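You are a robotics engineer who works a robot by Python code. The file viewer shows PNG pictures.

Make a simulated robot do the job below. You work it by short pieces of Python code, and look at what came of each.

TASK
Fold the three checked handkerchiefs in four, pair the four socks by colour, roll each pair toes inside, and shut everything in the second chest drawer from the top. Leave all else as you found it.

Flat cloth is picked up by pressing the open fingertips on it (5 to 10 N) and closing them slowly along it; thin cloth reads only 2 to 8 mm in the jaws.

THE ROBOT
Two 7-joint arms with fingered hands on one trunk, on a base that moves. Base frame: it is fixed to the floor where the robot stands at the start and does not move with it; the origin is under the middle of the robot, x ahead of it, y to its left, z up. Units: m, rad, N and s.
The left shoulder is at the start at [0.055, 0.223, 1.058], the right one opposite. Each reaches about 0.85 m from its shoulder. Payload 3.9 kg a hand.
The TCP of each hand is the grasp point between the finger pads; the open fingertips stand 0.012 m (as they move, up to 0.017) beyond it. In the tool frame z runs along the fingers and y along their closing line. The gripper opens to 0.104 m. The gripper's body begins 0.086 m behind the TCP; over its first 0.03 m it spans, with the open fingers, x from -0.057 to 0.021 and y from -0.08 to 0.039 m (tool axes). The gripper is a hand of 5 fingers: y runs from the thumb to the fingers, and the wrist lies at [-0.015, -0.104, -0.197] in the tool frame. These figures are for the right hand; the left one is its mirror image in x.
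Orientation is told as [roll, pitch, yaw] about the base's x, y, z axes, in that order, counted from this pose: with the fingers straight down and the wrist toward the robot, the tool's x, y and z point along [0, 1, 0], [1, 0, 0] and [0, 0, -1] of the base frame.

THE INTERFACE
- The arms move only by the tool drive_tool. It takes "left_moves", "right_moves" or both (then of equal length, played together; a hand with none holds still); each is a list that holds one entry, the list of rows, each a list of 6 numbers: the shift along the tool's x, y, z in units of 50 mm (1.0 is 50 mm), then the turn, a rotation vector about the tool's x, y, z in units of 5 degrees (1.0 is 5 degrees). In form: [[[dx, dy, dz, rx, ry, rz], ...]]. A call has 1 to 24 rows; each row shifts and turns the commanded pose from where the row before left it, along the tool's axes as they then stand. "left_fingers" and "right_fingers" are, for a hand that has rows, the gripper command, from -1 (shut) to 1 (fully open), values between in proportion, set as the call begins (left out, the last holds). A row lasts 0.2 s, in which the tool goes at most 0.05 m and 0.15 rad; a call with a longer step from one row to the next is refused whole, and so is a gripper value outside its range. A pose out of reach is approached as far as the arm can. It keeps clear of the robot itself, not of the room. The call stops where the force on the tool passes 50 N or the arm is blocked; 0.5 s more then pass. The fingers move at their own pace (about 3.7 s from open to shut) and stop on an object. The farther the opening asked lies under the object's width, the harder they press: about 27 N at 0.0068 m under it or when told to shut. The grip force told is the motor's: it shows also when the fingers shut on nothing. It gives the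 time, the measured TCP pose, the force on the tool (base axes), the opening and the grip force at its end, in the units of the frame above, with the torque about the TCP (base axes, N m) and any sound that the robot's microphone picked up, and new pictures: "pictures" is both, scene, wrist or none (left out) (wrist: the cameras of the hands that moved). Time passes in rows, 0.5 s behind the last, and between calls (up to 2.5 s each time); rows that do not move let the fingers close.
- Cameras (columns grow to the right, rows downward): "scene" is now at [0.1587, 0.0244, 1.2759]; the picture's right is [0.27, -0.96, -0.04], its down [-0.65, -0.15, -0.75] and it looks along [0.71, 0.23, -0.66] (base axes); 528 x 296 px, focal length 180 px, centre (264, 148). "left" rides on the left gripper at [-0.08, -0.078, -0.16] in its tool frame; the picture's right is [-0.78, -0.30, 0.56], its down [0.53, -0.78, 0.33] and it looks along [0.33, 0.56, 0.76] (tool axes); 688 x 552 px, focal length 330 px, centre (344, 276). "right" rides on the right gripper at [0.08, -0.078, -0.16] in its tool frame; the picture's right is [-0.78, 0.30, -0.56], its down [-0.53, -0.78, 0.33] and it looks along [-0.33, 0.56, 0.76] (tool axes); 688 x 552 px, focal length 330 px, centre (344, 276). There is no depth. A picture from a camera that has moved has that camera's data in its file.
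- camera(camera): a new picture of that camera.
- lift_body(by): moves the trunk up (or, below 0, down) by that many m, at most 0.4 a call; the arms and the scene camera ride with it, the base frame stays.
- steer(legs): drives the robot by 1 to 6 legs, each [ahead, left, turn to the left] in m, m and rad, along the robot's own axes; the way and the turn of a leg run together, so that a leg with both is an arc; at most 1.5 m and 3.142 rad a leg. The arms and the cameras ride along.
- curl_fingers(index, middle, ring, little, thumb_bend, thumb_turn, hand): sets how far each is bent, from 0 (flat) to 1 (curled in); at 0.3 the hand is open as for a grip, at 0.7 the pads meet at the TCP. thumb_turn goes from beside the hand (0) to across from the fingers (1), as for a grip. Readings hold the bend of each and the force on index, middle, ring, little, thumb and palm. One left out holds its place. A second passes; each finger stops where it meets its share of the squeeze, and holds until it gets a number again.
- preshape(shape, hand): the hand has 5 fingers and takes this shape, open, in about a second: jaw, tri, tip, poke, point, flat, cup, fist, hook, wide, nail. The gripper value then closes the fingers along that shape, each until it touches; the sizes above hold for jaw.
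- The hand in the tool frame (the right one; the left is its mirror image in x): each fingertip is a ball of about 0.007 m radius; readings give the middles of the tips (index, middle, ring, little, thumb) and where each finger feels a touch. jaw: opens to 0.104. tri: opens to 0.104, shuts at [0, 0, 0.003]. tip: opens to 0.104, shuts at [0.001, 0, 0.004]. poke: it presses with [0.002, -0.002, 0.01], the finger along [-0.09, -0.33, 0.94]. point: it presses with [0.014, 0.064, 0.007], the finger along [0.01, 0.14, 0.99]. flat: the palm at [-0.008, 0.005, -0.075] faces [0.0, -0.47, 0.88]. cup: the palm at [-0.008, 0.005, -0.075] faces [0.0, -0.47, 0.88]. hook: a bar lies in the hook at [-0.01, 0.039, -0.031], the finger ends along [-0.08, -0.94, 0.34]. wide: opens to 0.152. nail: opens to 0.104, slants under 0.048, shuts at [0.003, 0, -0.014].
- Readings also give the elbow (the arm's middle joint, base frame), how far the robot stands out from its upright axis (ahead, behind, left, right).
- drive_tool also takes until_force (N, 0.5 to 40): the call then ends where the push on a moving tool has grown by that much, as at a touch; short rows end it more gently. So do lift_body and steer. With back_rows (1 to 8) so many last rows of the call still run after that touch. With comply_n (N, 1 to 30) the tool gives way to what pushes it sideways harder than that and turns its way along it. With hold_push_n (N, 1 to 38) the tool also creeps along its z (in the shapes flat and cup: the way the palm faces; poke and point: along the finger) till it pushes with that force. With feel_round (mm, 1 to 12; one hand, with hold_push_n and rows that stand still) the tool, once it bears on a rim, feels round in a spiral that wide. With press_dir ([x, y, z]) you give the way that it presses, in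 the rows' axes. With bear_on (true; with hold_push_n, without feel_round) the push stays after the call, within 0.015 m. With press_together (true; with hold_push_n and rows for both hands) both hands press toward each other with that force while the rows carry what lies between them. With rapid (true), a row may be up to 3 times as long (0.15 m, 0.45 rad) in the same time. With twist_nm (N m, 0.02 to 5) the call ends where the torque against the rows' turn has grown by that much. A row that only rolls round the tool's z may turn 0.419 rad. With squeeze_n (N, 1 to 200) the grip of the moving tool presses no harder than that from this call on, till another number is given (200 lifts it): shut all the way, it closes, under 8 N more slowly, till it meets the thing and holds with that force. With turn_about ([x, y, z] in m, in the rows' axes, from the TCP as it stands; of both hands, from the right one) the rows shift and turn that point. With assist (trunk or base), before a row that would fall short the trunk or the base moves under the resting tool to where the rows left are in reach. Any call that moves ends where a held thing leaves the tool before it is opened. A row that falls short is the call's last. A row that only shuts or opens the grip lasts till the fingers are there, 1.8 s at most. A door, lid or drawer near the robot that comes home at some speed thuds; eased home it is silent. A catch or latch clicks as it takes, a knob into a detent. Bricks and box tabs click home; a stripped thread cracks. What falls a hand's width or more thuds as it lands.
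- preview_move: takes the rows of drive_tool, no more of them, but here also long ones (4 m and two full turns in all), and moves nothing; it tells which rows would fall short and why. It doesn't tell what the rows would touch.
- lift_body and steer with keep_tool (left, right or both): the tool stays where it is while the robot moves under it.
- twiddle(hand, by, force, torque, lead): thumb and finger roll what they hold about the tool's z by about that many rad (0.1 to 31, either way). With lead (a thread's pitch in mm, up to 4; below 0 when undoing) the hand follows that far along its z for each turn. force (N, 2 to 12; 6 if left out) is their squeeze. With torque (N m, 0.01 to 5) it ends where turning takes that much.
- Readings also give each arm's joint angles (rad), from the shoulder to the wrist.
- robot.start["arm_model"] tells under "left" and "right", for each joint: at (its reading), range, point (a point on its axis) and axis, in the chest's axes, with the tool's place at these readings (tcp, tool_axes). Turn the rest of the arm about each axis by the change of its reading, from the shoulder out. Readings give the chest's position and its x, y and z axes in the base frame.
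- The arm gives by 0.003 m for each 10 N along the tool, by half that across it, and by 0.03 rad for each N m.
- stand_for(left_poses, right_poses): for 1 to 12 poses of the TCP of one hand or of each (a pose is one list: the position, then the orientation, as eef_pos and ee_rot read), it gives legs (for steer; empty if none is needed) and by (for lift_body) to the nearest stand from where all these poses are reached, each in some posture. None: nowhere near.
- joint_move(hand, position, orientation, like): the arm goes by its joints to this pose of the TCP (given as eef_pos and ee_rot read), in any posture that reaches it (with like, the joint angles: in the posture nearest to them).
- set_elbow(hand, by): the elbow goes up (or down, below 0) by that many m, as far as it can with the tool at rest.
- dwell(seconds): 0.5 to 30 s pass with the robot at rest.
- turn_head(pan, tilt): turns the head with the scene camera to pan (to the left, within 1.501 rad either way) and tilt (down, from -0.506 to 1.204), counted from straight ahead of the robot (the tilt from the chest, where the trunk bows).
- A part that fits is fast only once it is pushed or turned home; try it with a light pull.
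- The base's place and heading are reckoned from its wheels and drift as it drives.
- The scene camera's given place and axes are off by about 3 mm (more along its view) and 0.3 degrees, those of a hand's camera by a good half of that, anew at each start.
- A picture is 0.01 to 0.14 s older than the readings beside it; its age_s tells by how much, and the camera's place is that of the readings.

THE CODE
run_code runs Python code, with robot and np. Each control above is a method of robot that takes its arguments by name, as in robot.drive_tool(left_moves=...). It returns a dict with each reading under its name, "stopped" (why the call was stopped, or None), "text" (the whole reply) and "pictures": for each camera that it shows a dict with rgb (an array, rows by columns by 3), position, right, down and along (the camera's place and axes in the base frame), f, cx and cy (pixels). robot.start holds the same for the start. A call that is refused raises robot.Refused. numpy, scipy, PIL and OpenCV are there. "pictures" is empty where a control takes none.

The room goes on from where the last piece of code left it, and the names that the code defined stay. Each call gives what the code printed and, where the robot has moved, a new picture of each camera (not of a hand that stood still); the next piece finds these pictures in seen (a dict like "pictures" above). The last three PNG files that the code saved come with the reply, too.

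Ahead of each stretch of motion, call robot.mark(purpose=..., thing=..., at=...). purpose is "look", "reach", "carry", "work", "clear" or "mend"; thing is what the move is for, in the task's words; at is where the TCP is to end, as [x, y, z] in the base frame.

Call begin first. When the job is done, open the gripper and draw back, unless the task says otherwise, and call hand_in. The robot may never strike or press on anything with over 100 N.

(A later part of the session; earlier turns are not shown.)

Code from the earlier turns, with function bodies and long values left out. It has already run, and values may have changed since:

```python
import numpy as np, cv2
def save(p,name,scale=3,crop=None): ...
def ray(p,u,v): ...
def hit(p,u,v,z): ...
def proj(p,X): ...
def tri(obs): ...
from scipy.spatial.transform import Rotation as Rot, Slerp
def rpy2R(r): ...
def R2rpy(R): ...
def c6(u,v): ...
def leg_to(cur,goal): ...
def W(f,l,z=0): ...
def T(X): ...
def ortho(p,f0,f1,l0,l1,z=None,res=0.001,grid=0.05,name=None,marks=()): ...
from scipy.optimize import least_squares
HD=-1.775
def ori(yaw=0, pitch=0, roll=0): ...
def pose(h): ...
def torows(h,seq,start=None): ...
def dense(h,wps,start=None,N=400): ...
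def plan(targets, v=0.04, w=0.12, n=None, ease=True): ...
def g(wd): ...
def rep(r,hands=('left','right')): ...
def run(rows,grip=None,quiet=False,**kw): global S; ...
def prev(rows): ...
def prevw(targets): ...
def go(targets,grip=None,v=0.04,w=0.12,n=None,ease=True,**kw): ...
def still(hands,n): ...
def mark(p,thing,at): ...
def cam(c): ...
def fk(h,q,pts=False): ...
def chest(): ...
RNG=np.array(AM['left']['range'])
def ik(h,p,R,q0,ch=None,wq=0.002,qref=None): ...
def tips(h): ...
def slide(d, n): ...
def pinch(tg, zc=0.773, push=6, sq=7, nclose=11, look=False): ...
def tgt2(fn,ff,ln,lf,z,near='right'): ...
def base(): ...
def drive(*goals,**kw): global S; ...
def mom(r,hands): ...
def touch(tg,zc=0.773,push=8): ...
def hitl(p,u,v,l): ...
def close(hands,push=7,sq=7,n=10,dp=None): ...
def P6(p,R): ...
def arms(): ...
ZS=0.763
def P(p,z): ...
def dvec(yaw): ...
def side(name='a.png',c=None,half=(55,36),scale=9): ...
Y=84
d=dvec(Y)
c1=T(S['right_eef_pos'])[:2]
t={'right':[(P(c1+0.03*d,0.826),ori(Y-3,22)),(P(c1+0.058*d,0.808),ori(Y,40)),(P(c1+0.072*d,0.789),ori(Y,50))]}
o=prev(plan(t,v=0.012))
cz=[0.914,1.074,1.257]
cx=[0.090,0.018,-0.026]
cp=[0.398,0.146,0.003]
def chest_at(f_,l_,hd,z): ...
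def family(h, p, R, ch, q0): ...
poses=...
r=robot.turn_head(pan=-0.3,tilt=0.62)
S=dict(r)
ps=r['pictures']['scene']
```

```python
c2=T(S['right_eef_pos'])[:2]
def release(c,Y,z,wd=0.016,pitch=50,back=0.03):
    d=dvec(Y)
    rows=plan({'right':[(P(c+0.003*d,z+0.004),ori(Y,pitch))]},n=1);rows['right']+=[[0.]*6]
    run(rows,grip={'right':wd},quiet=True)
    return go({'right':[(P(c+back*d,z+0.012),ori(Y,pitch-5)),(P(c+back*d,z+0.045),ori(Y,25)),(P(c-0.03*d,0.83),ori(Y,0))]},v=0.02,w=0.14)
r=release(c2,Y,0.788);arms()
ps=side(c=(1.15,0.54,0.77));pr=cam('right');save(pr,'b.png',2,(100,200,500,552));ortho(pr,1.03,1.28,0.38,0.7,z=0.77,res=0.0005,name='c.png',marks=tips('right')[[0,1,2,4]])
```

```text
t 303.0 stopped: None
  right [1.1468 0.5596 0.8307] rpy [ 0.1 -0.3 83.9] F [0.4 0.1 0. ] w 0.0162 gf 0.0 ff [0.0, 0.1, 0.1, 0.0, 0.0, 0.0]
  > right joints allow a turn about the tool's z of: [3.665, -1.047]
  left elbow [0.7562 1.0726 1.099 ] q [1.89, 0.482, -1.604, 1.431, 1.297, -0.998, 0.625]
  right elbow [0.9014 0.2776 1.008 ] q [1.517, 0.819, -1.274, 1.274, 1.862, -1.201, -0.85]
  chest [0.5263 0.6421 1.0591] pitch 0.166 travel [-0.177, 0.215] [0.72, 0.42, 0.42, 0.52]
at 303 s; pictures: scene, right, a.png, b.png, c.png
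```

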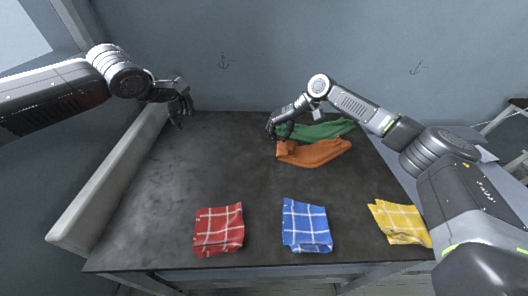

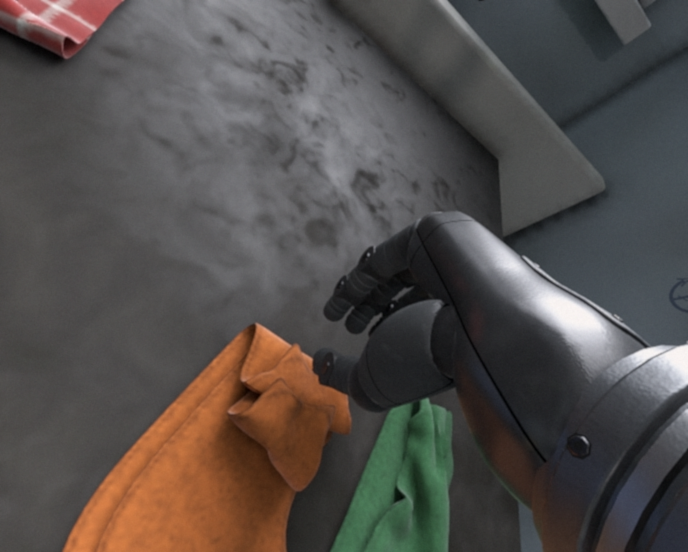

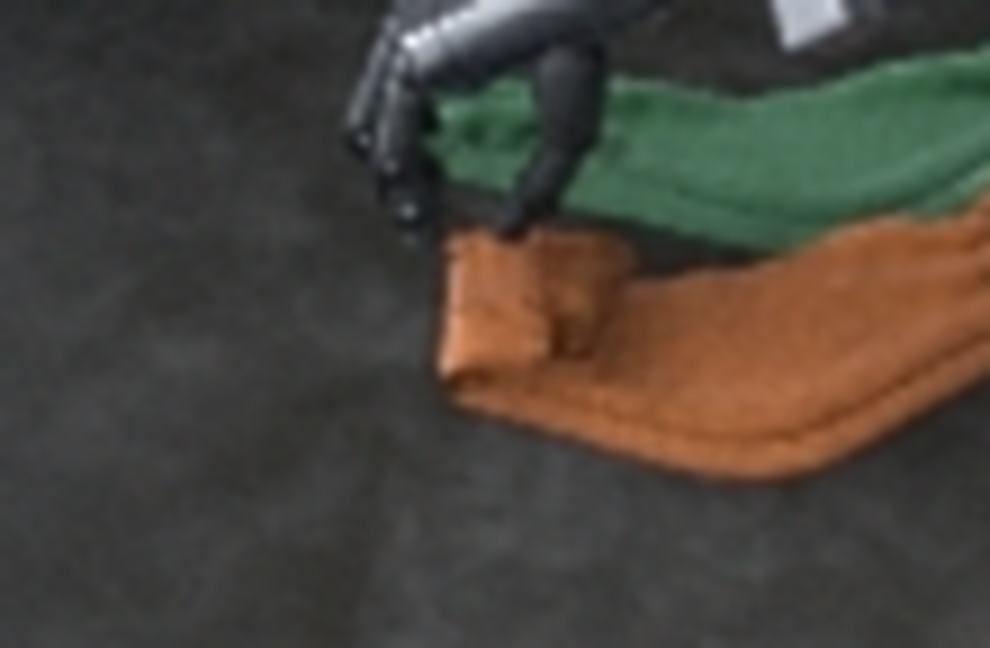

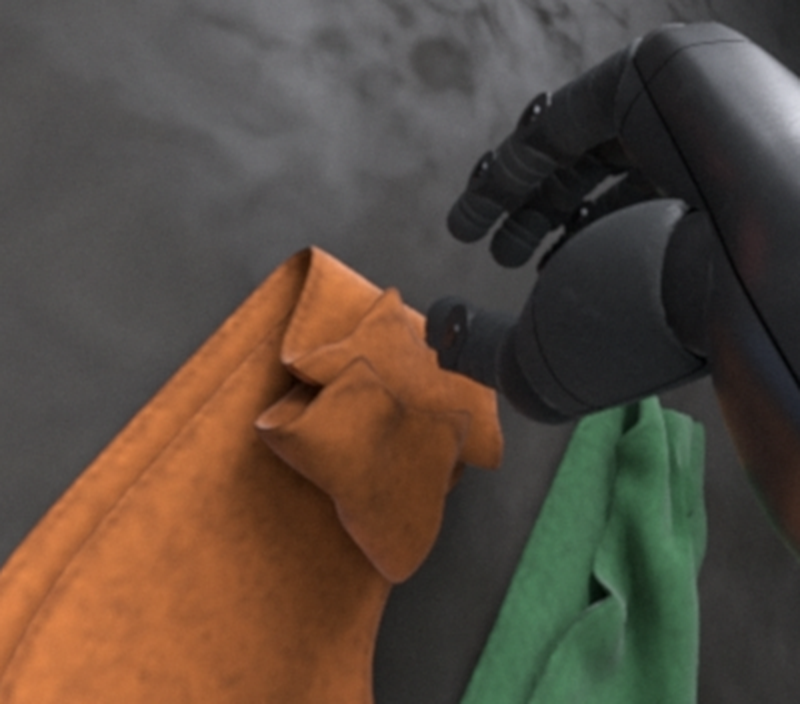

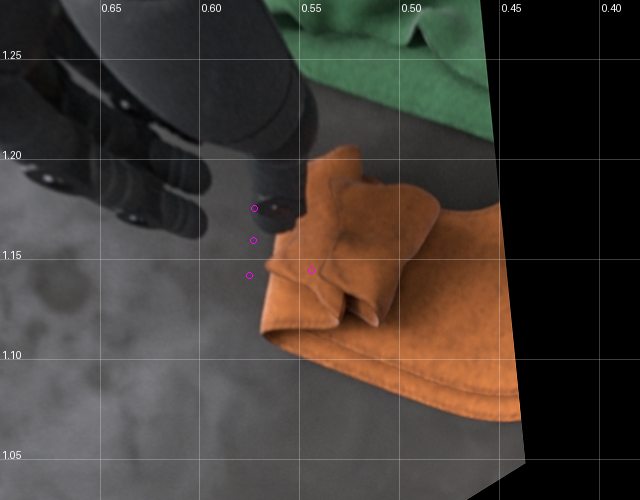

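```python
Y=78;d=dvec(Y);e0=np.array([1.156,0.558]);c=e0+0.009*d
mark("reach","orange socks' roll",P(c,0.777))
go({'right':[(P(c,0.795),ori(Y,-7))]},grip={'right':0.032},n=4,quiet=True)
rows=plan({'right':[(P(c,0.777),ori(Y,-7))]},n=3);rows['right']+=[[0.]*6]*2
r=run(rows,hold_push_n=4);mom(r,['right'])
side('a.png')
mark("work","roll orange socks",P(c+0.09*d,0.795))
r=close(['right'],push=4,sq=7,n=8)
ps=side('b.png');save(cam('right'),'c.png',3,(170,230,450,500))
```

```text
t 305.7 stopped: None
  right [1.1542 0.5493 0.7771] rpy [-0.1  7.2 78.1] F [1.  0.4 4.7] w 0.0328 gf 0.0 ff [0.0, 0.0, 0.0, 0.1, 0.1, 0.1]
  > left_mean force: [-0.01, -0.17, 0.17]
  > right_mean force: [0.28, -0.9, 5.26]
  > right joints allow a turn about the tool's z of: [3.316, -0.873]
  right Fz 4.7 M tool [ 0.22  0.04 -0.08] tip z [0.77   0.7703 0.7739 0.7855 0.7768]
t 308.9 stopped: None
  right [1.1539 0.5487 0.7782] rpy [-0.1  7.2 78.1] F [ 0.8 -0.5  4.4] w 0.0 gf 6.8 ff [0.1, 0.0, 0.0, 0.1, 0.0, 0.0]
  > left_mean force: [-0.01, -0.22, 0.21]
  > right_mean force: [-0.53, -0.45, 4.06]
  > right joints allow a turn about the tool's z of: [3.491, -0.873]
right [[0.0061, 0.0028, 0.0036], [-0.0113, 0.002, 0.004], [-0.0002, -0.0147, 0.0032]]
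at 309 s; pictures: scene, right, a.png, b.png, c.png
```

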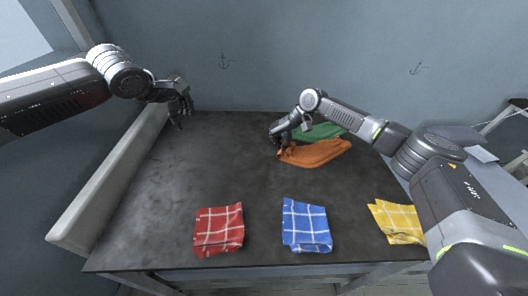

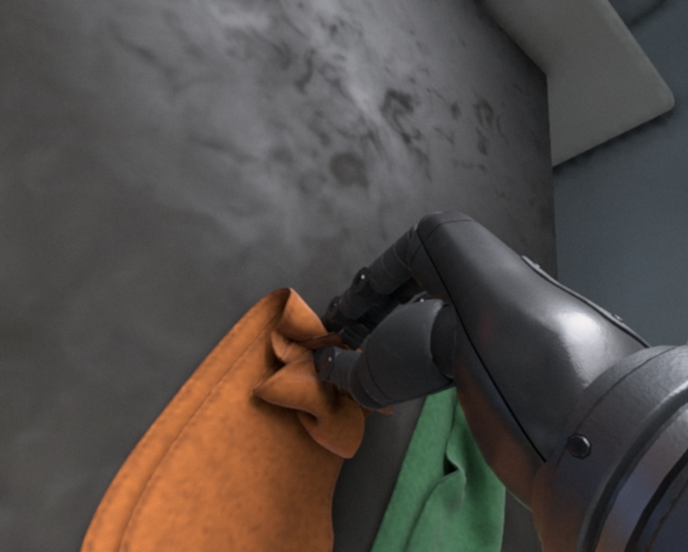

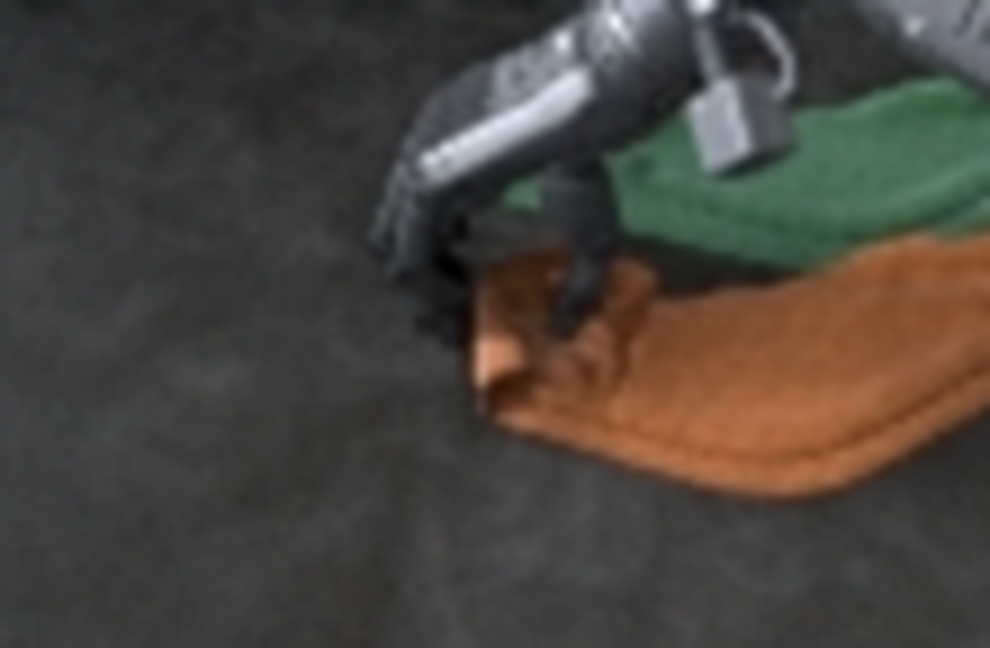

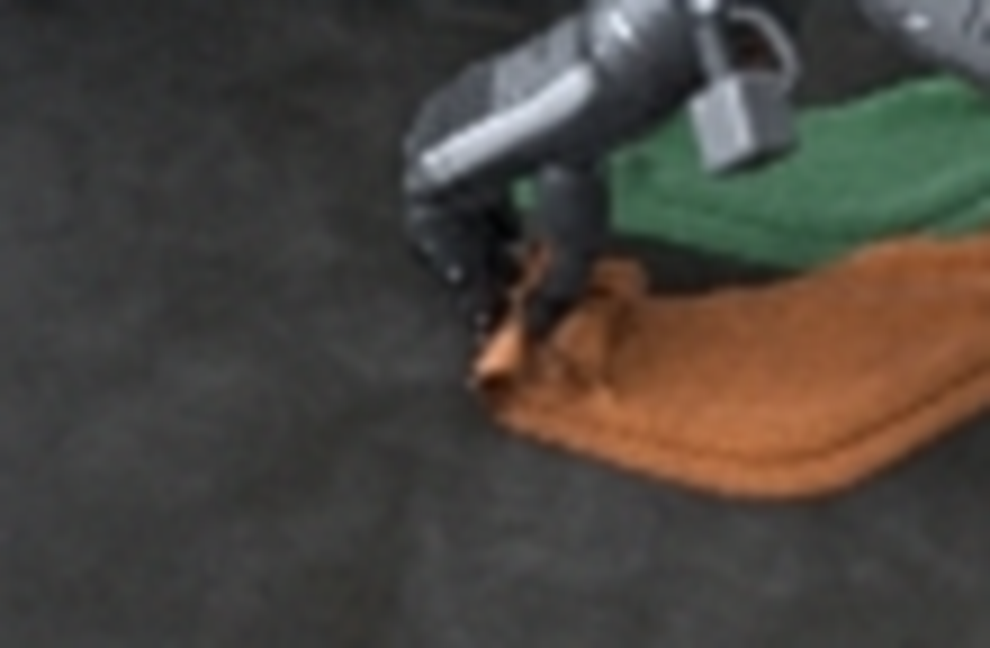

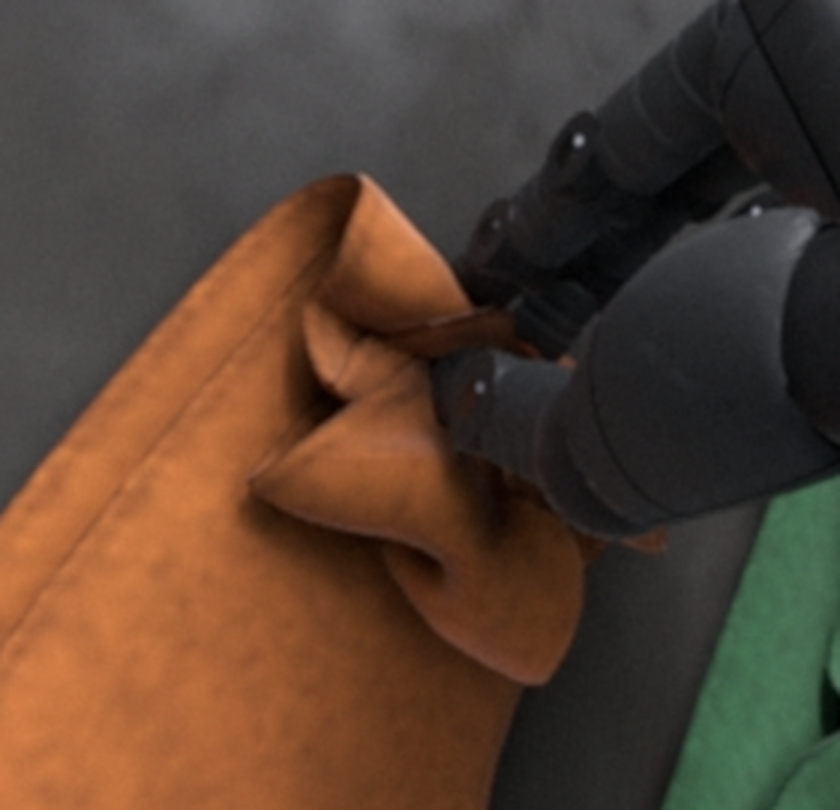

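```python
c1=np.array([1.115,0.635])
r=go({'right':[(P(c+[-0.003,0.004],0.80),ori(Y,-5)),(P(c1,0.828),ori(Y+8,0))]},v=0.016)
ps=side();pr=cam('right');save(pr,'b.png',2,(100,200,500,552));ortho(ps,1.0,1.46,0.12,0.75,z=ZS,res=0.0008,name='c.png')
```

```text
t 312.1 stopped: None
  right [1.1146 0.6356 0.8265] rpy [-0.1  0.  85.7] F [ 0.5 -0.1  0. ] w 0.0 gf 6.6 ff [0.1, 0.0, 0.1, 0.0, 0.0, 0.0]
  > right joints allow a turn about the tool's z of: [3.84, -1.396]
at 312 s; pictures: scene, right, a.png, b.png, c.png
```

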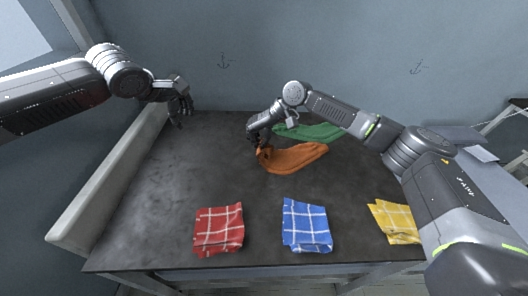

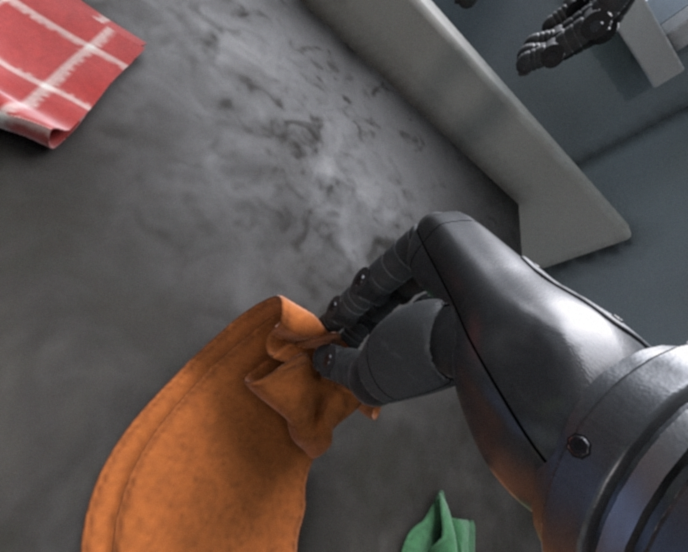

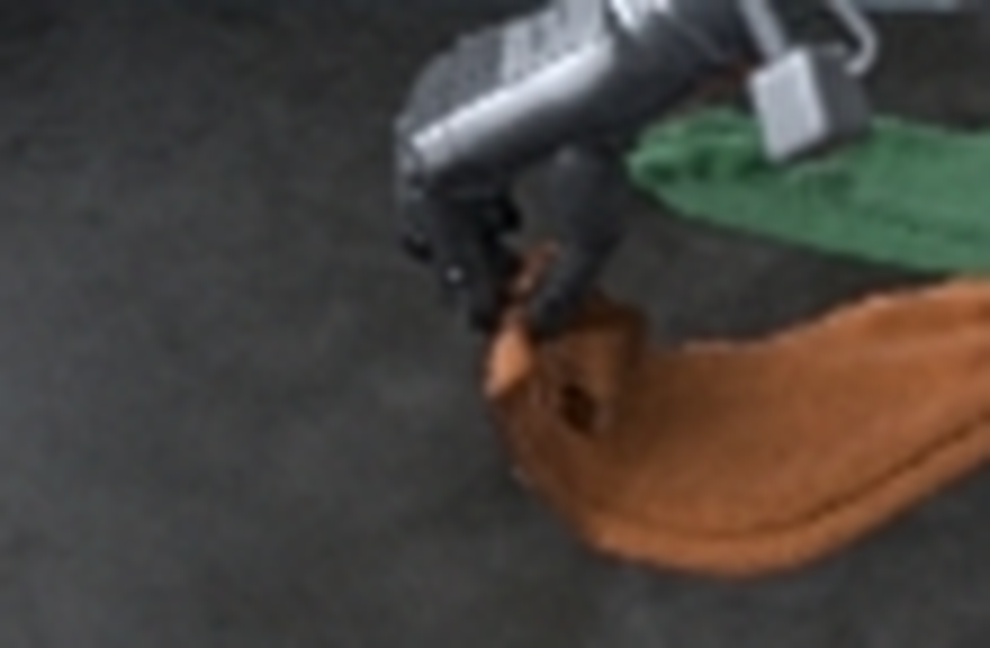

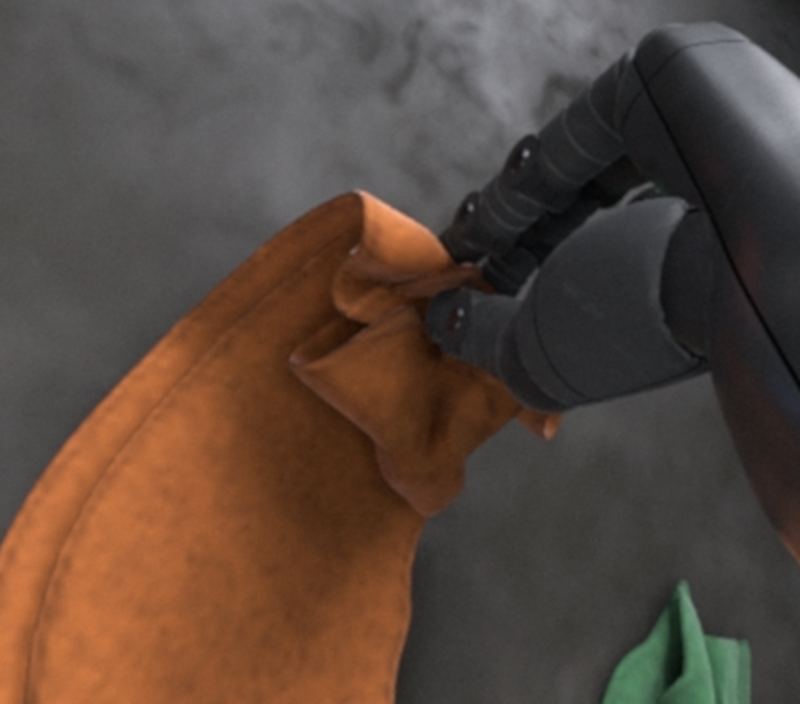

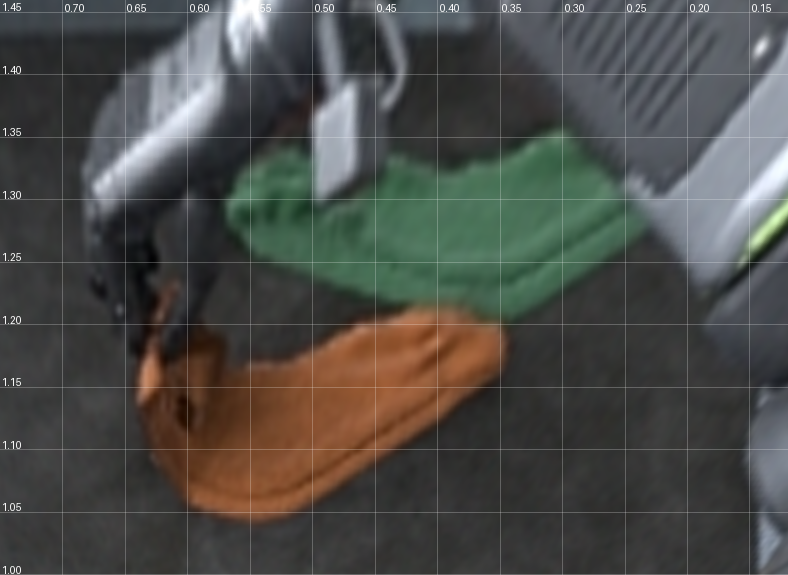

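```python
Y=87;d=dvec(Y);c1=T(S['right_eef_pos'])[:2]
t={'right':[(P(c1+0.018*d,0.828),ori(Y,30)),(P(c1+0.045*d,0.814),ori(Y,43)),(P(c1+0.072*d,0.795),ori(Y,46))]}
o=prev(plan(t,v=0.012))
if 'every row' in o['text']:
    r=go(t,v=0.012);arms()
    ps=side();pr=cam('right');save(pr,'b.png',2,(100,200,500,552))
```

```text
11 rows: every row is in reach
right fingertips at the last pose, as now bent (base frame): [[0.332, -1.198, 0.794], [0.327, -1.214, 0.794], [0.319, -1.23, 0.794], [0.308, -1.242, 0.805], [0.319, -1.201, 0.783]]
t 315.1 stopped: None
  right [1.1118 0.5637 0.7953] rpy [  0.3 -46.2  86.8] F [-0.7  0.2  1.8] w 0.0 gf 7.0 ff [0.0, 0.0, 0.0, 0.0, 0.0, 0.0]
  > right joints allow a turn about the tool's z of: [1.047, -1.745]
  left elbow [0.7572 1.0728 1.099 ] q [1.892, 0.48, -1.604, 1.431, 1.297, -0.998, 0.623]
  right elbow [0.8289 0.2482 0.886 ] q [0.848, 0.843, -0.681, 1.222, 2.478, -1.119, -1.576]
  chest [0.526  0.6419 1.0588] pitch 0.166 travel [-0.177, 0.214] [0.72, 0.42, 0.42, 0.54]
at 315 s; pictures: scene, right, a.png, b.png
```

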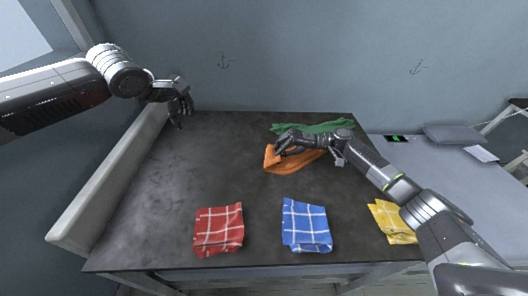

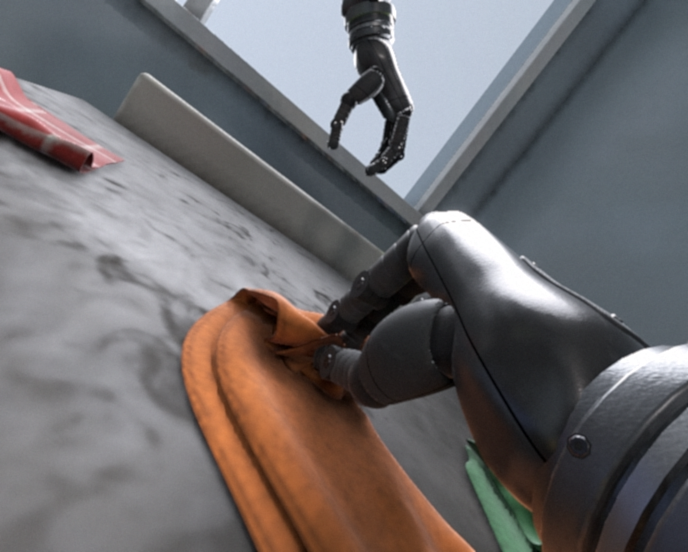

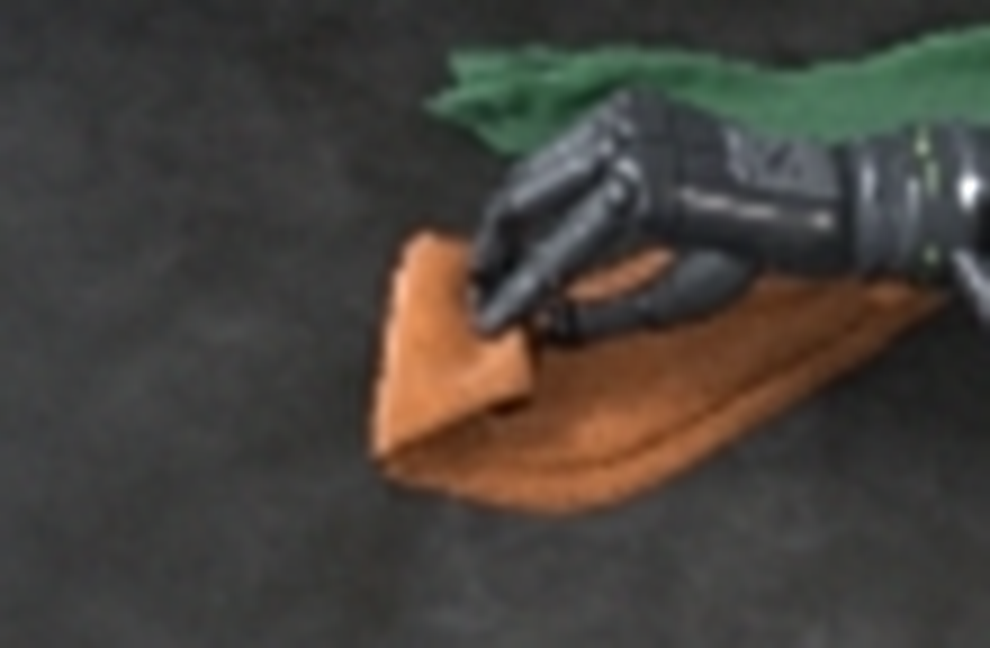

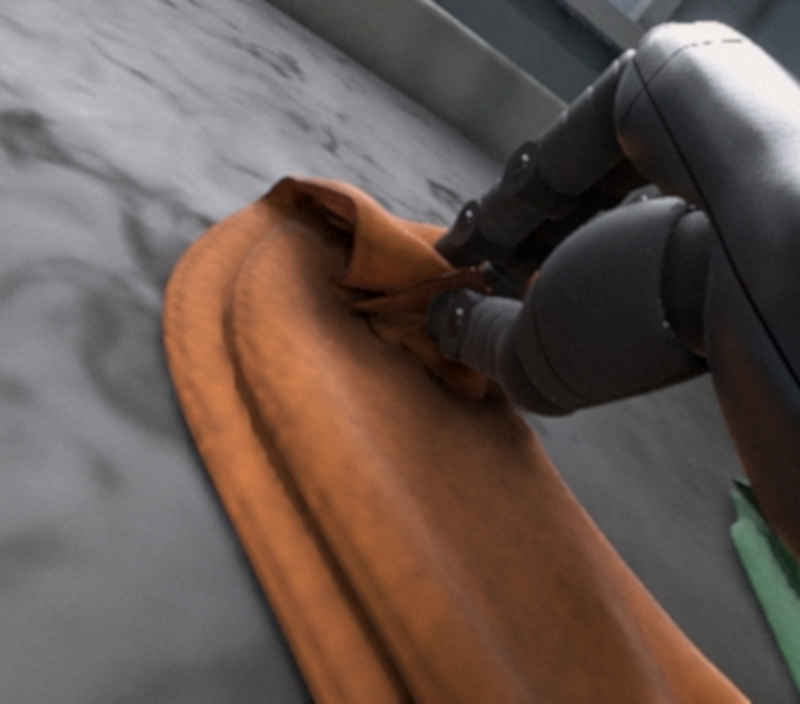

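```python
c2=T(S['right_eef_pos'])[:2]
r=release(c2,Y,0.795,pitch=46);arms()
ps=side(c=(1.12,0.56,0.77));pr=cam('right');save(pr,'b.png',2,(100,200,500,552));ortho(pr,1.0,1.25,0.38,0.7,z=0.772,res=0.0005,name='c.png',marks=tips('right')[[0,1,2,4]])
```

```text
t 318.1 stopped: None
  right [1.1134 0.5936 0.8302] rpy [-0.5  0.2 87.2] F [0.3 0.4 0.3] w 0.0167 gf 0.1 ff [0.1, 0.0, 0.1, 0.2, 0.0, 0.0]
  > right joints allow a turn about the tool's z of: [3.665, -2.094]
  left elbow [0.7562 1.0726 1.099 ] q [1.89, 0.482, -1.606, 1.431, 1.295, -0.998, 0.625]
  right elbow [0.9    0.2844 0.982 ] q [1.401, 0.784, -1.112, 1.421, 1.717, -1.251, -0.74]
  chest [0.5261 0.6423 1.0595] pitch 0.166 travel [-0.177, 0.214] [0.72, 0.42, 0.42, 0.52]
at 318 s; pictures: scene, right, a.png, b.png, c.png
```

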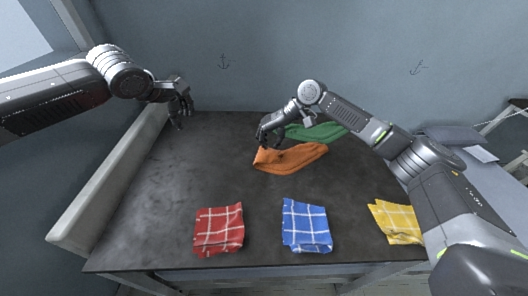

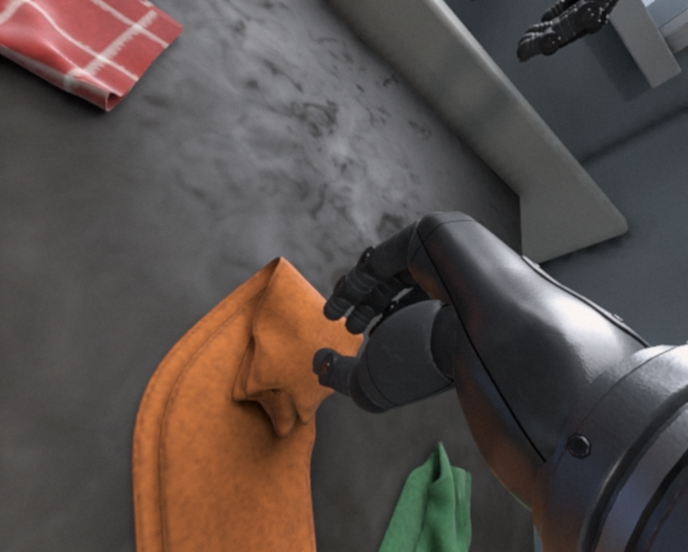

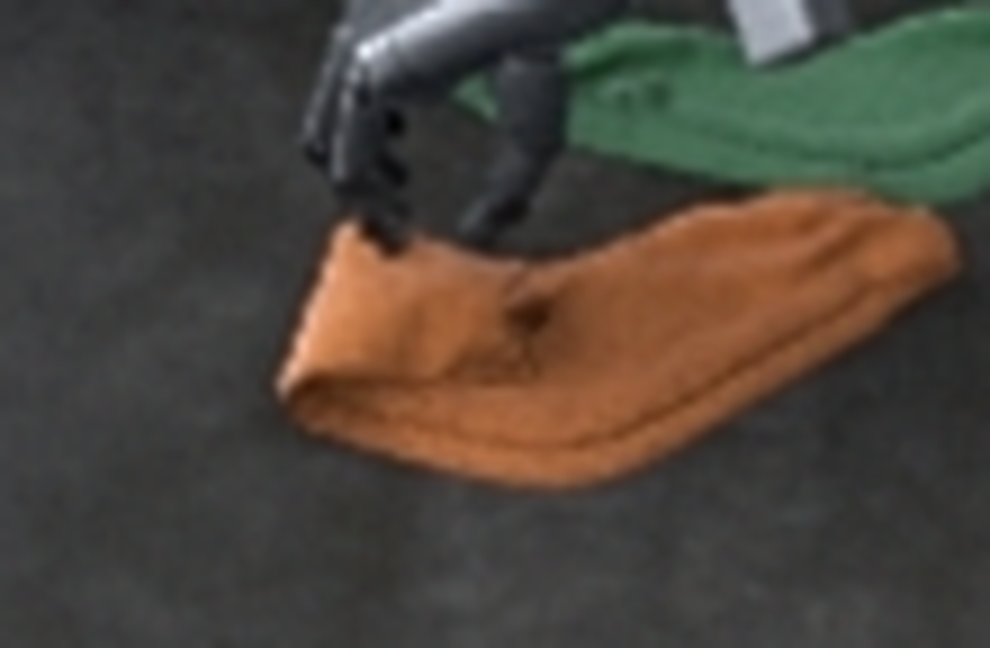

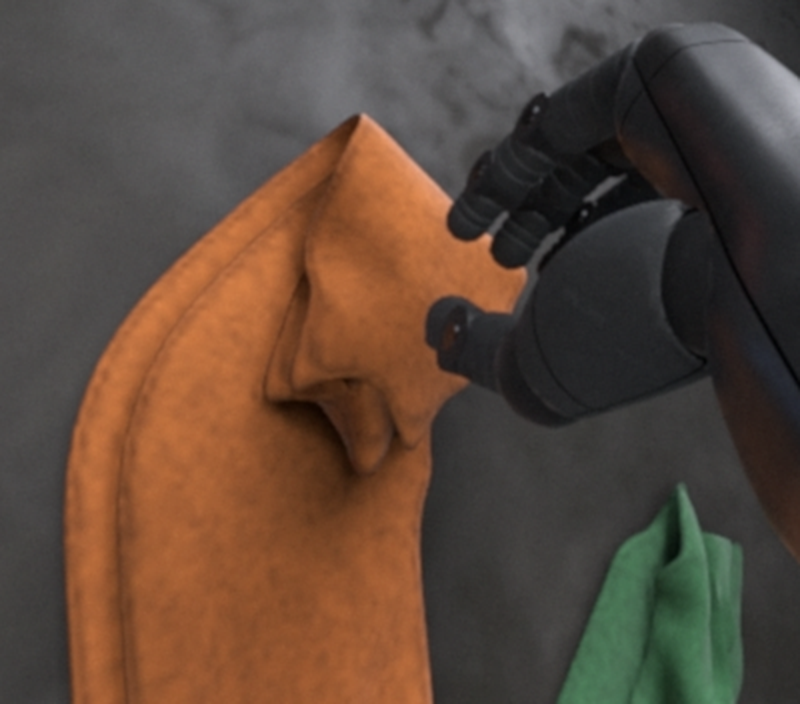

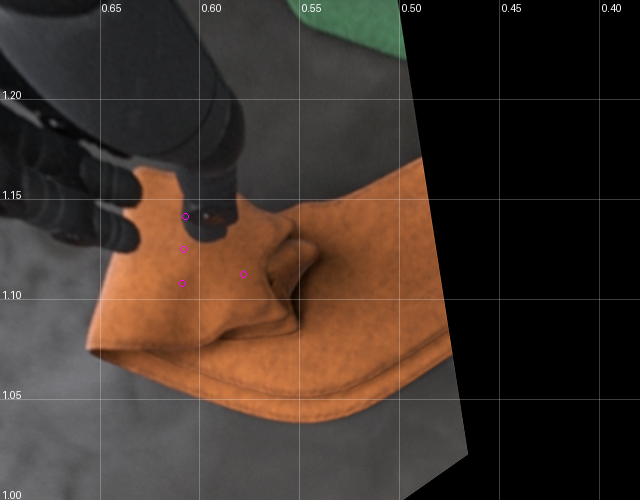

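```python
prA=pr
mark("mend","orange socks' toes",(1.118,0.545,0.80))
r=go({'right':[((1.116,0.555,0.825),ori(84,10)),((1.116,0.538,0.80),ori(82,15))]},grip={'right':0.032},v=0.016)
print(tips('right'))
prB=cam('right');save(prB,'a.png',4,(170,200,400,430));save(prA,'b.png',4,(170,280,400,510));side('c.png',c=(1.12,0.56,0.77))
```

```text
t 319.7 stopped: None
  right [1.1157 0.5377 0.7994] rpy [  0.3 -15.   81.8] F [0.3 0.2 0.5] w 0.0318 gf 0.1 ff [0.0, 0.0, 0.1, 0.1, 0.0, 0.0]
  > right joints allow a turn about the tool's z of: [3.491, -2.094]
[[1.1126 0.5615 0.8013]
 [1.1299 0.5583 0.8016]
 [1.1472 0.5562 0.8053]
 [1.1614 0.5533 0.8177]
 [1.1124 0.516  0.7901]]
at 320 s; pictures: scene, right, a.png, b.png, c.png
```

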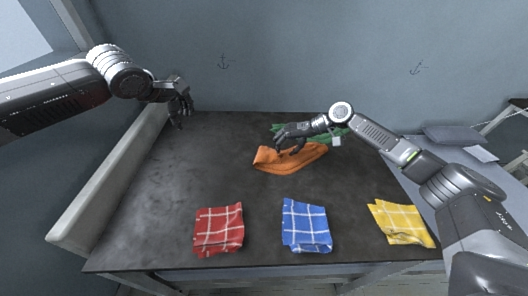

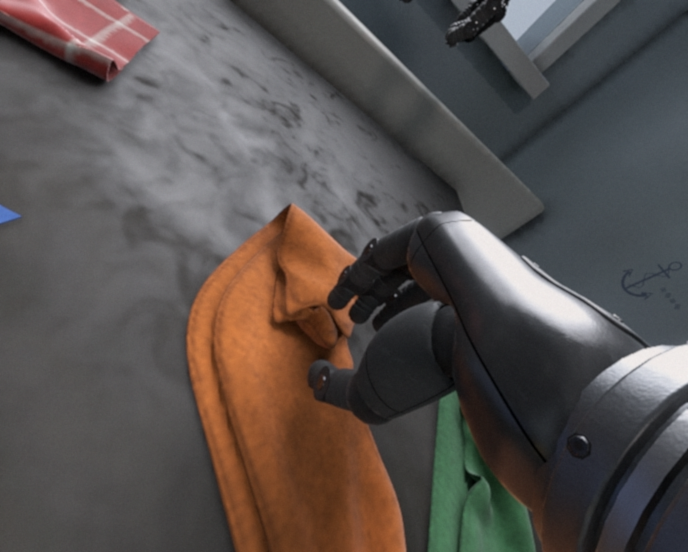

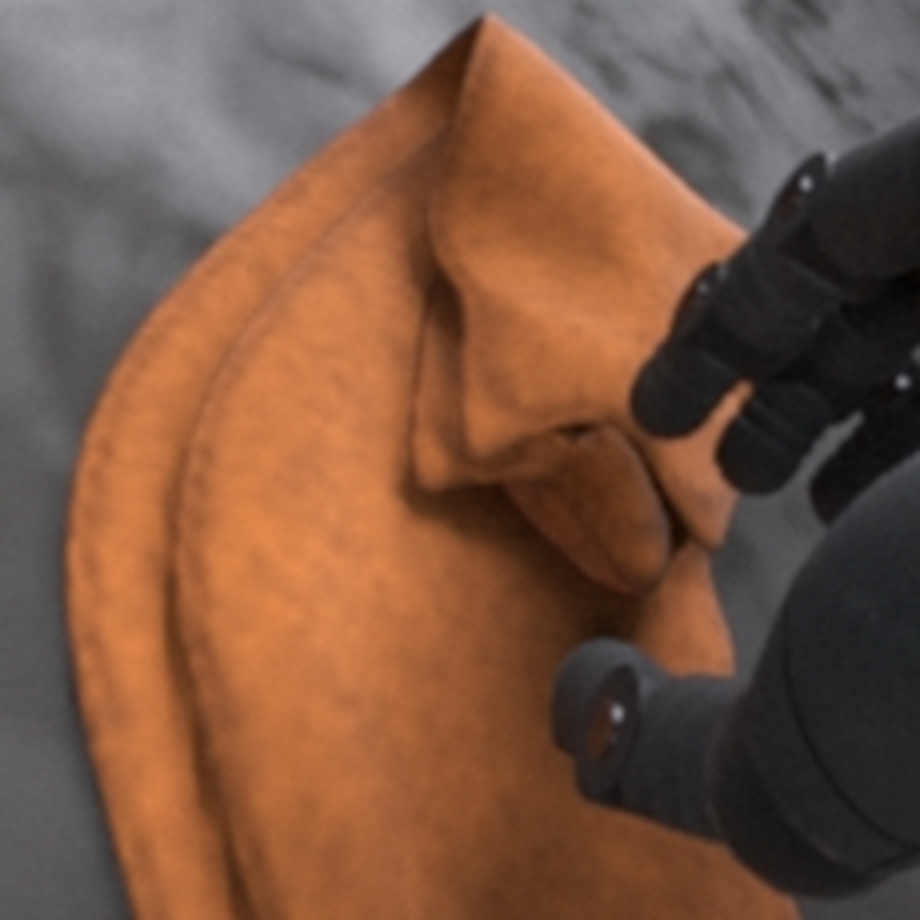

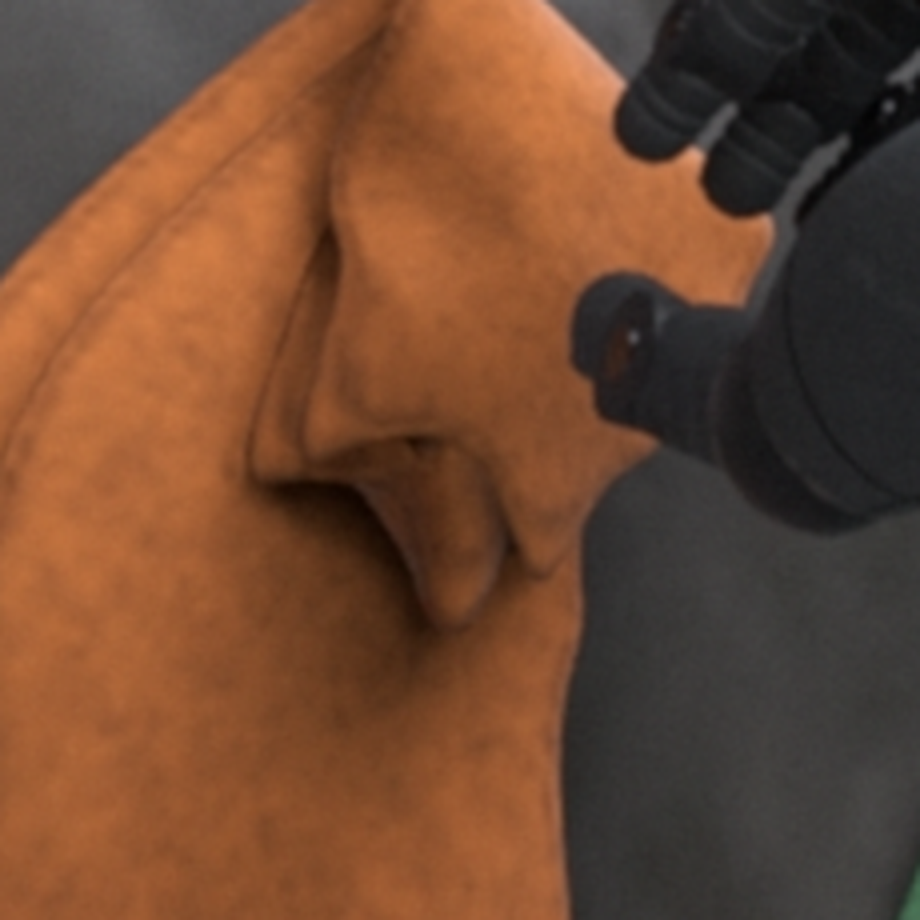

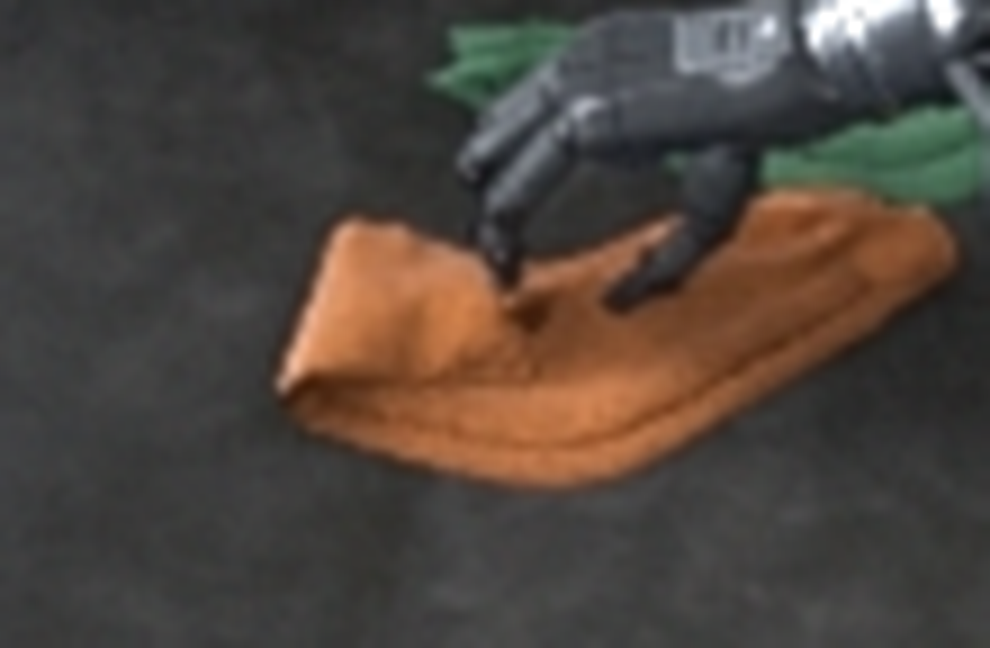

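```python
pr=cam('right'); ps=cam('scene'); pl=cam('left')
save(pr,'r.png'); save(ps,'s.png',2); save(pl,'l.png')
```

```text
at 320 s; pictures: s.png
```

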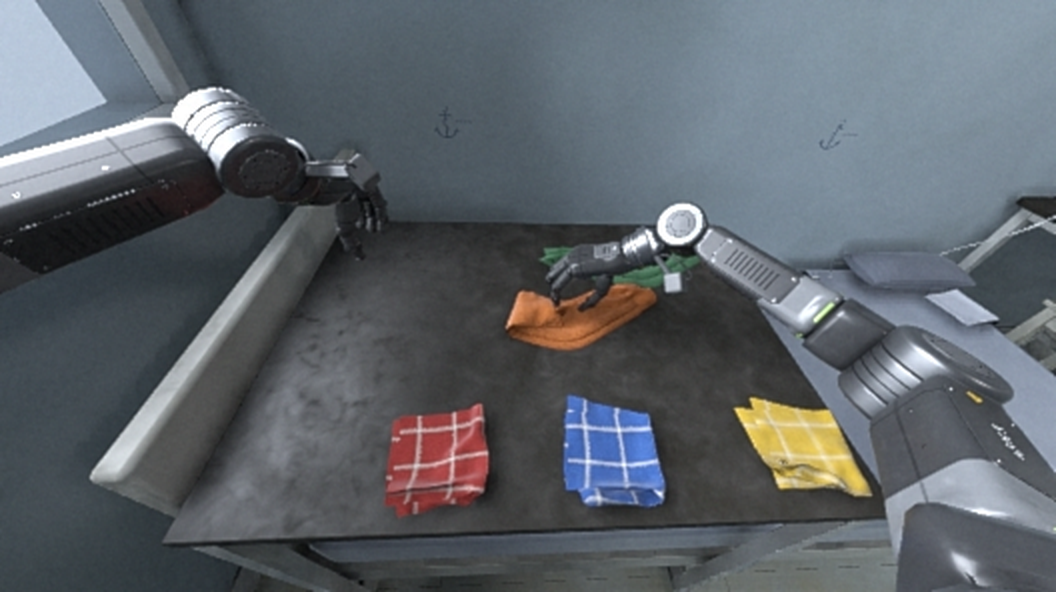

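```python
save(pr,'r.png',1.5); save(pl,'l.png',1.5)
side('a.png',(1.12,0.55,0.77),half=(60,40),scale=8)
print(tips('right')); arms()
```

```text
[[1.1126 0.5615 0.8013]
 [1.1299 0.5583 0.8016]
 [1.1472 0.5562 0.8053]
 [1.1614 0.5533 0.8177]
 [1.1124 0.516  0.7901]]
  left elbow [0.7562 1.0726 1.099 ] q [1.89, 0.482, -1.604, 1.429, 1.297, -0.998, 0.623]
  right elbow [0.8498 0.226  0.955 ] q [1.15, 0.977, -0.969, 1.443, 1.972, -1.042, -0.997]
  chest [0.526  0.6418 1.0594] pitch 0.166 travel [-0.177, 0.214] [0.72, 0.42, 0.42, 0.56]
at 320 s; pictures: r.png, l.png, a.png
```

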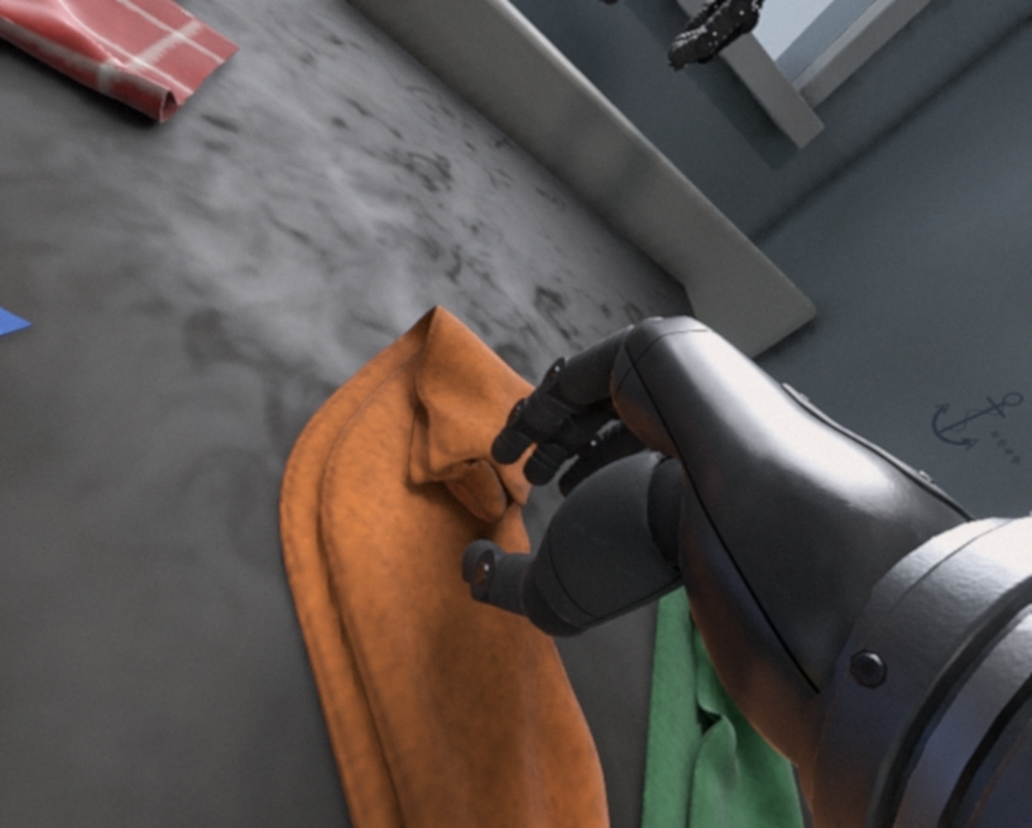

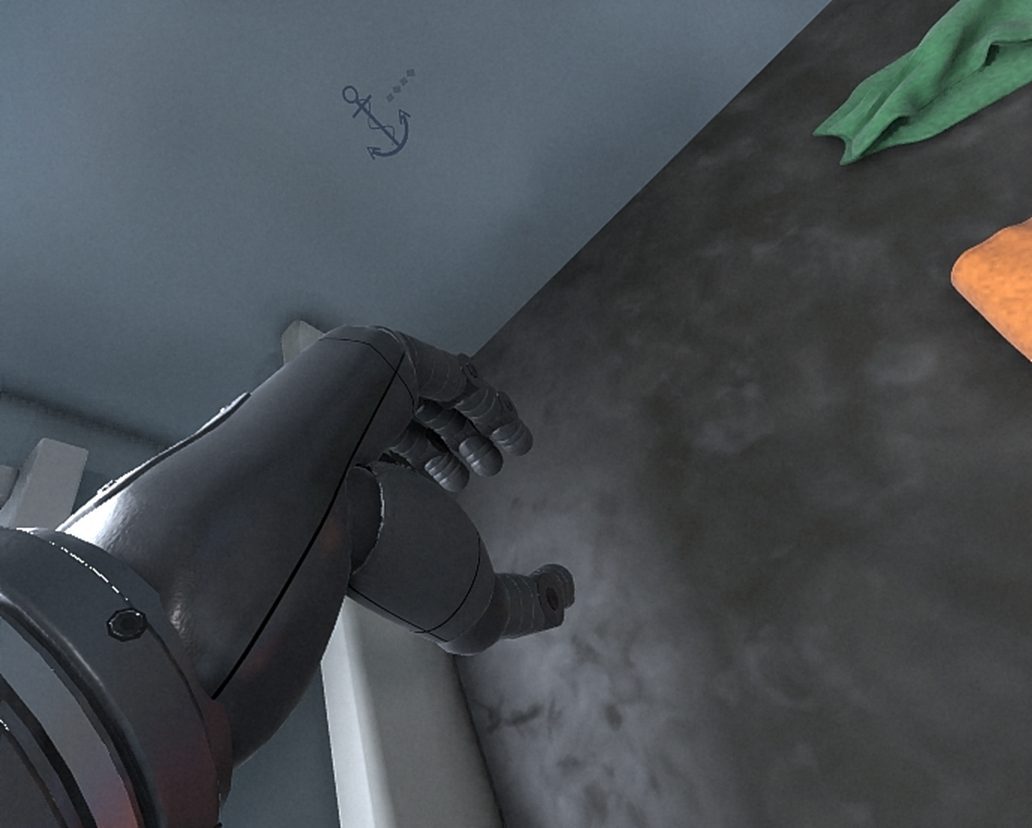

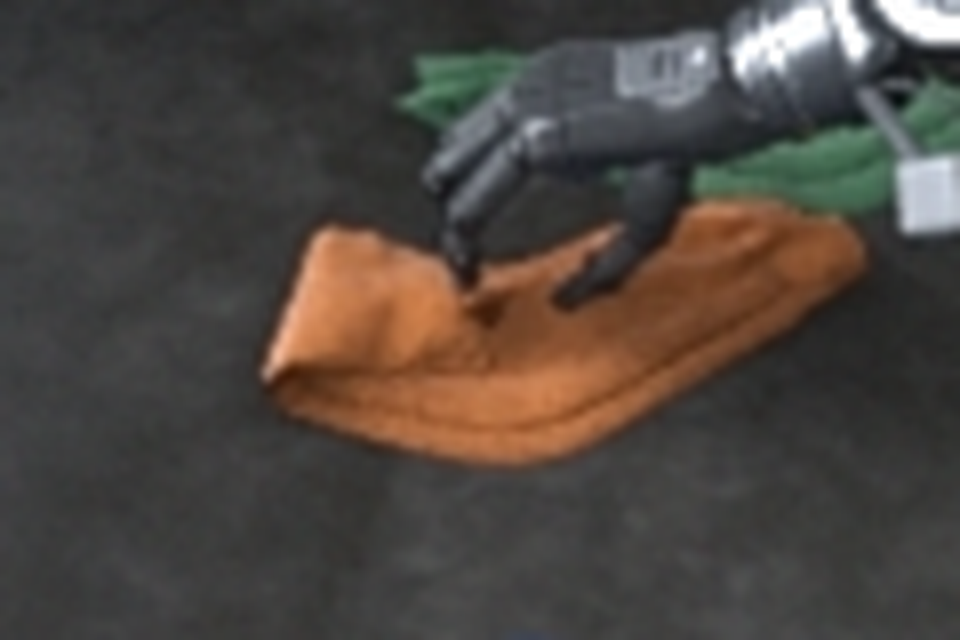

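```python
for nm,p in (('a.png',prA),('b.png',pr)):
    u,v=proj(p,W(1.115,0.555,0.772)); print(T(p['position']),u,v)
    c=(int(u-90),int(v-80),int(u+90),int(v+80)); print(c)
    save(p,nm,5,c)
ortho(pr,1.0,1.25,0.40,0.70,z=0.768,res=0.0004,name='c.png')
```

```text
[1.0276 0.5207 0.9888] 276.21827730759907 408.9030297881586
(186, 328, 366, 488)
[1.02   0.4338 0.9335] 314.66000568416996 331.88073961675656
(224, 251, 404, 411)
at 320 s; pictures: a.png, b.png, c.png
```

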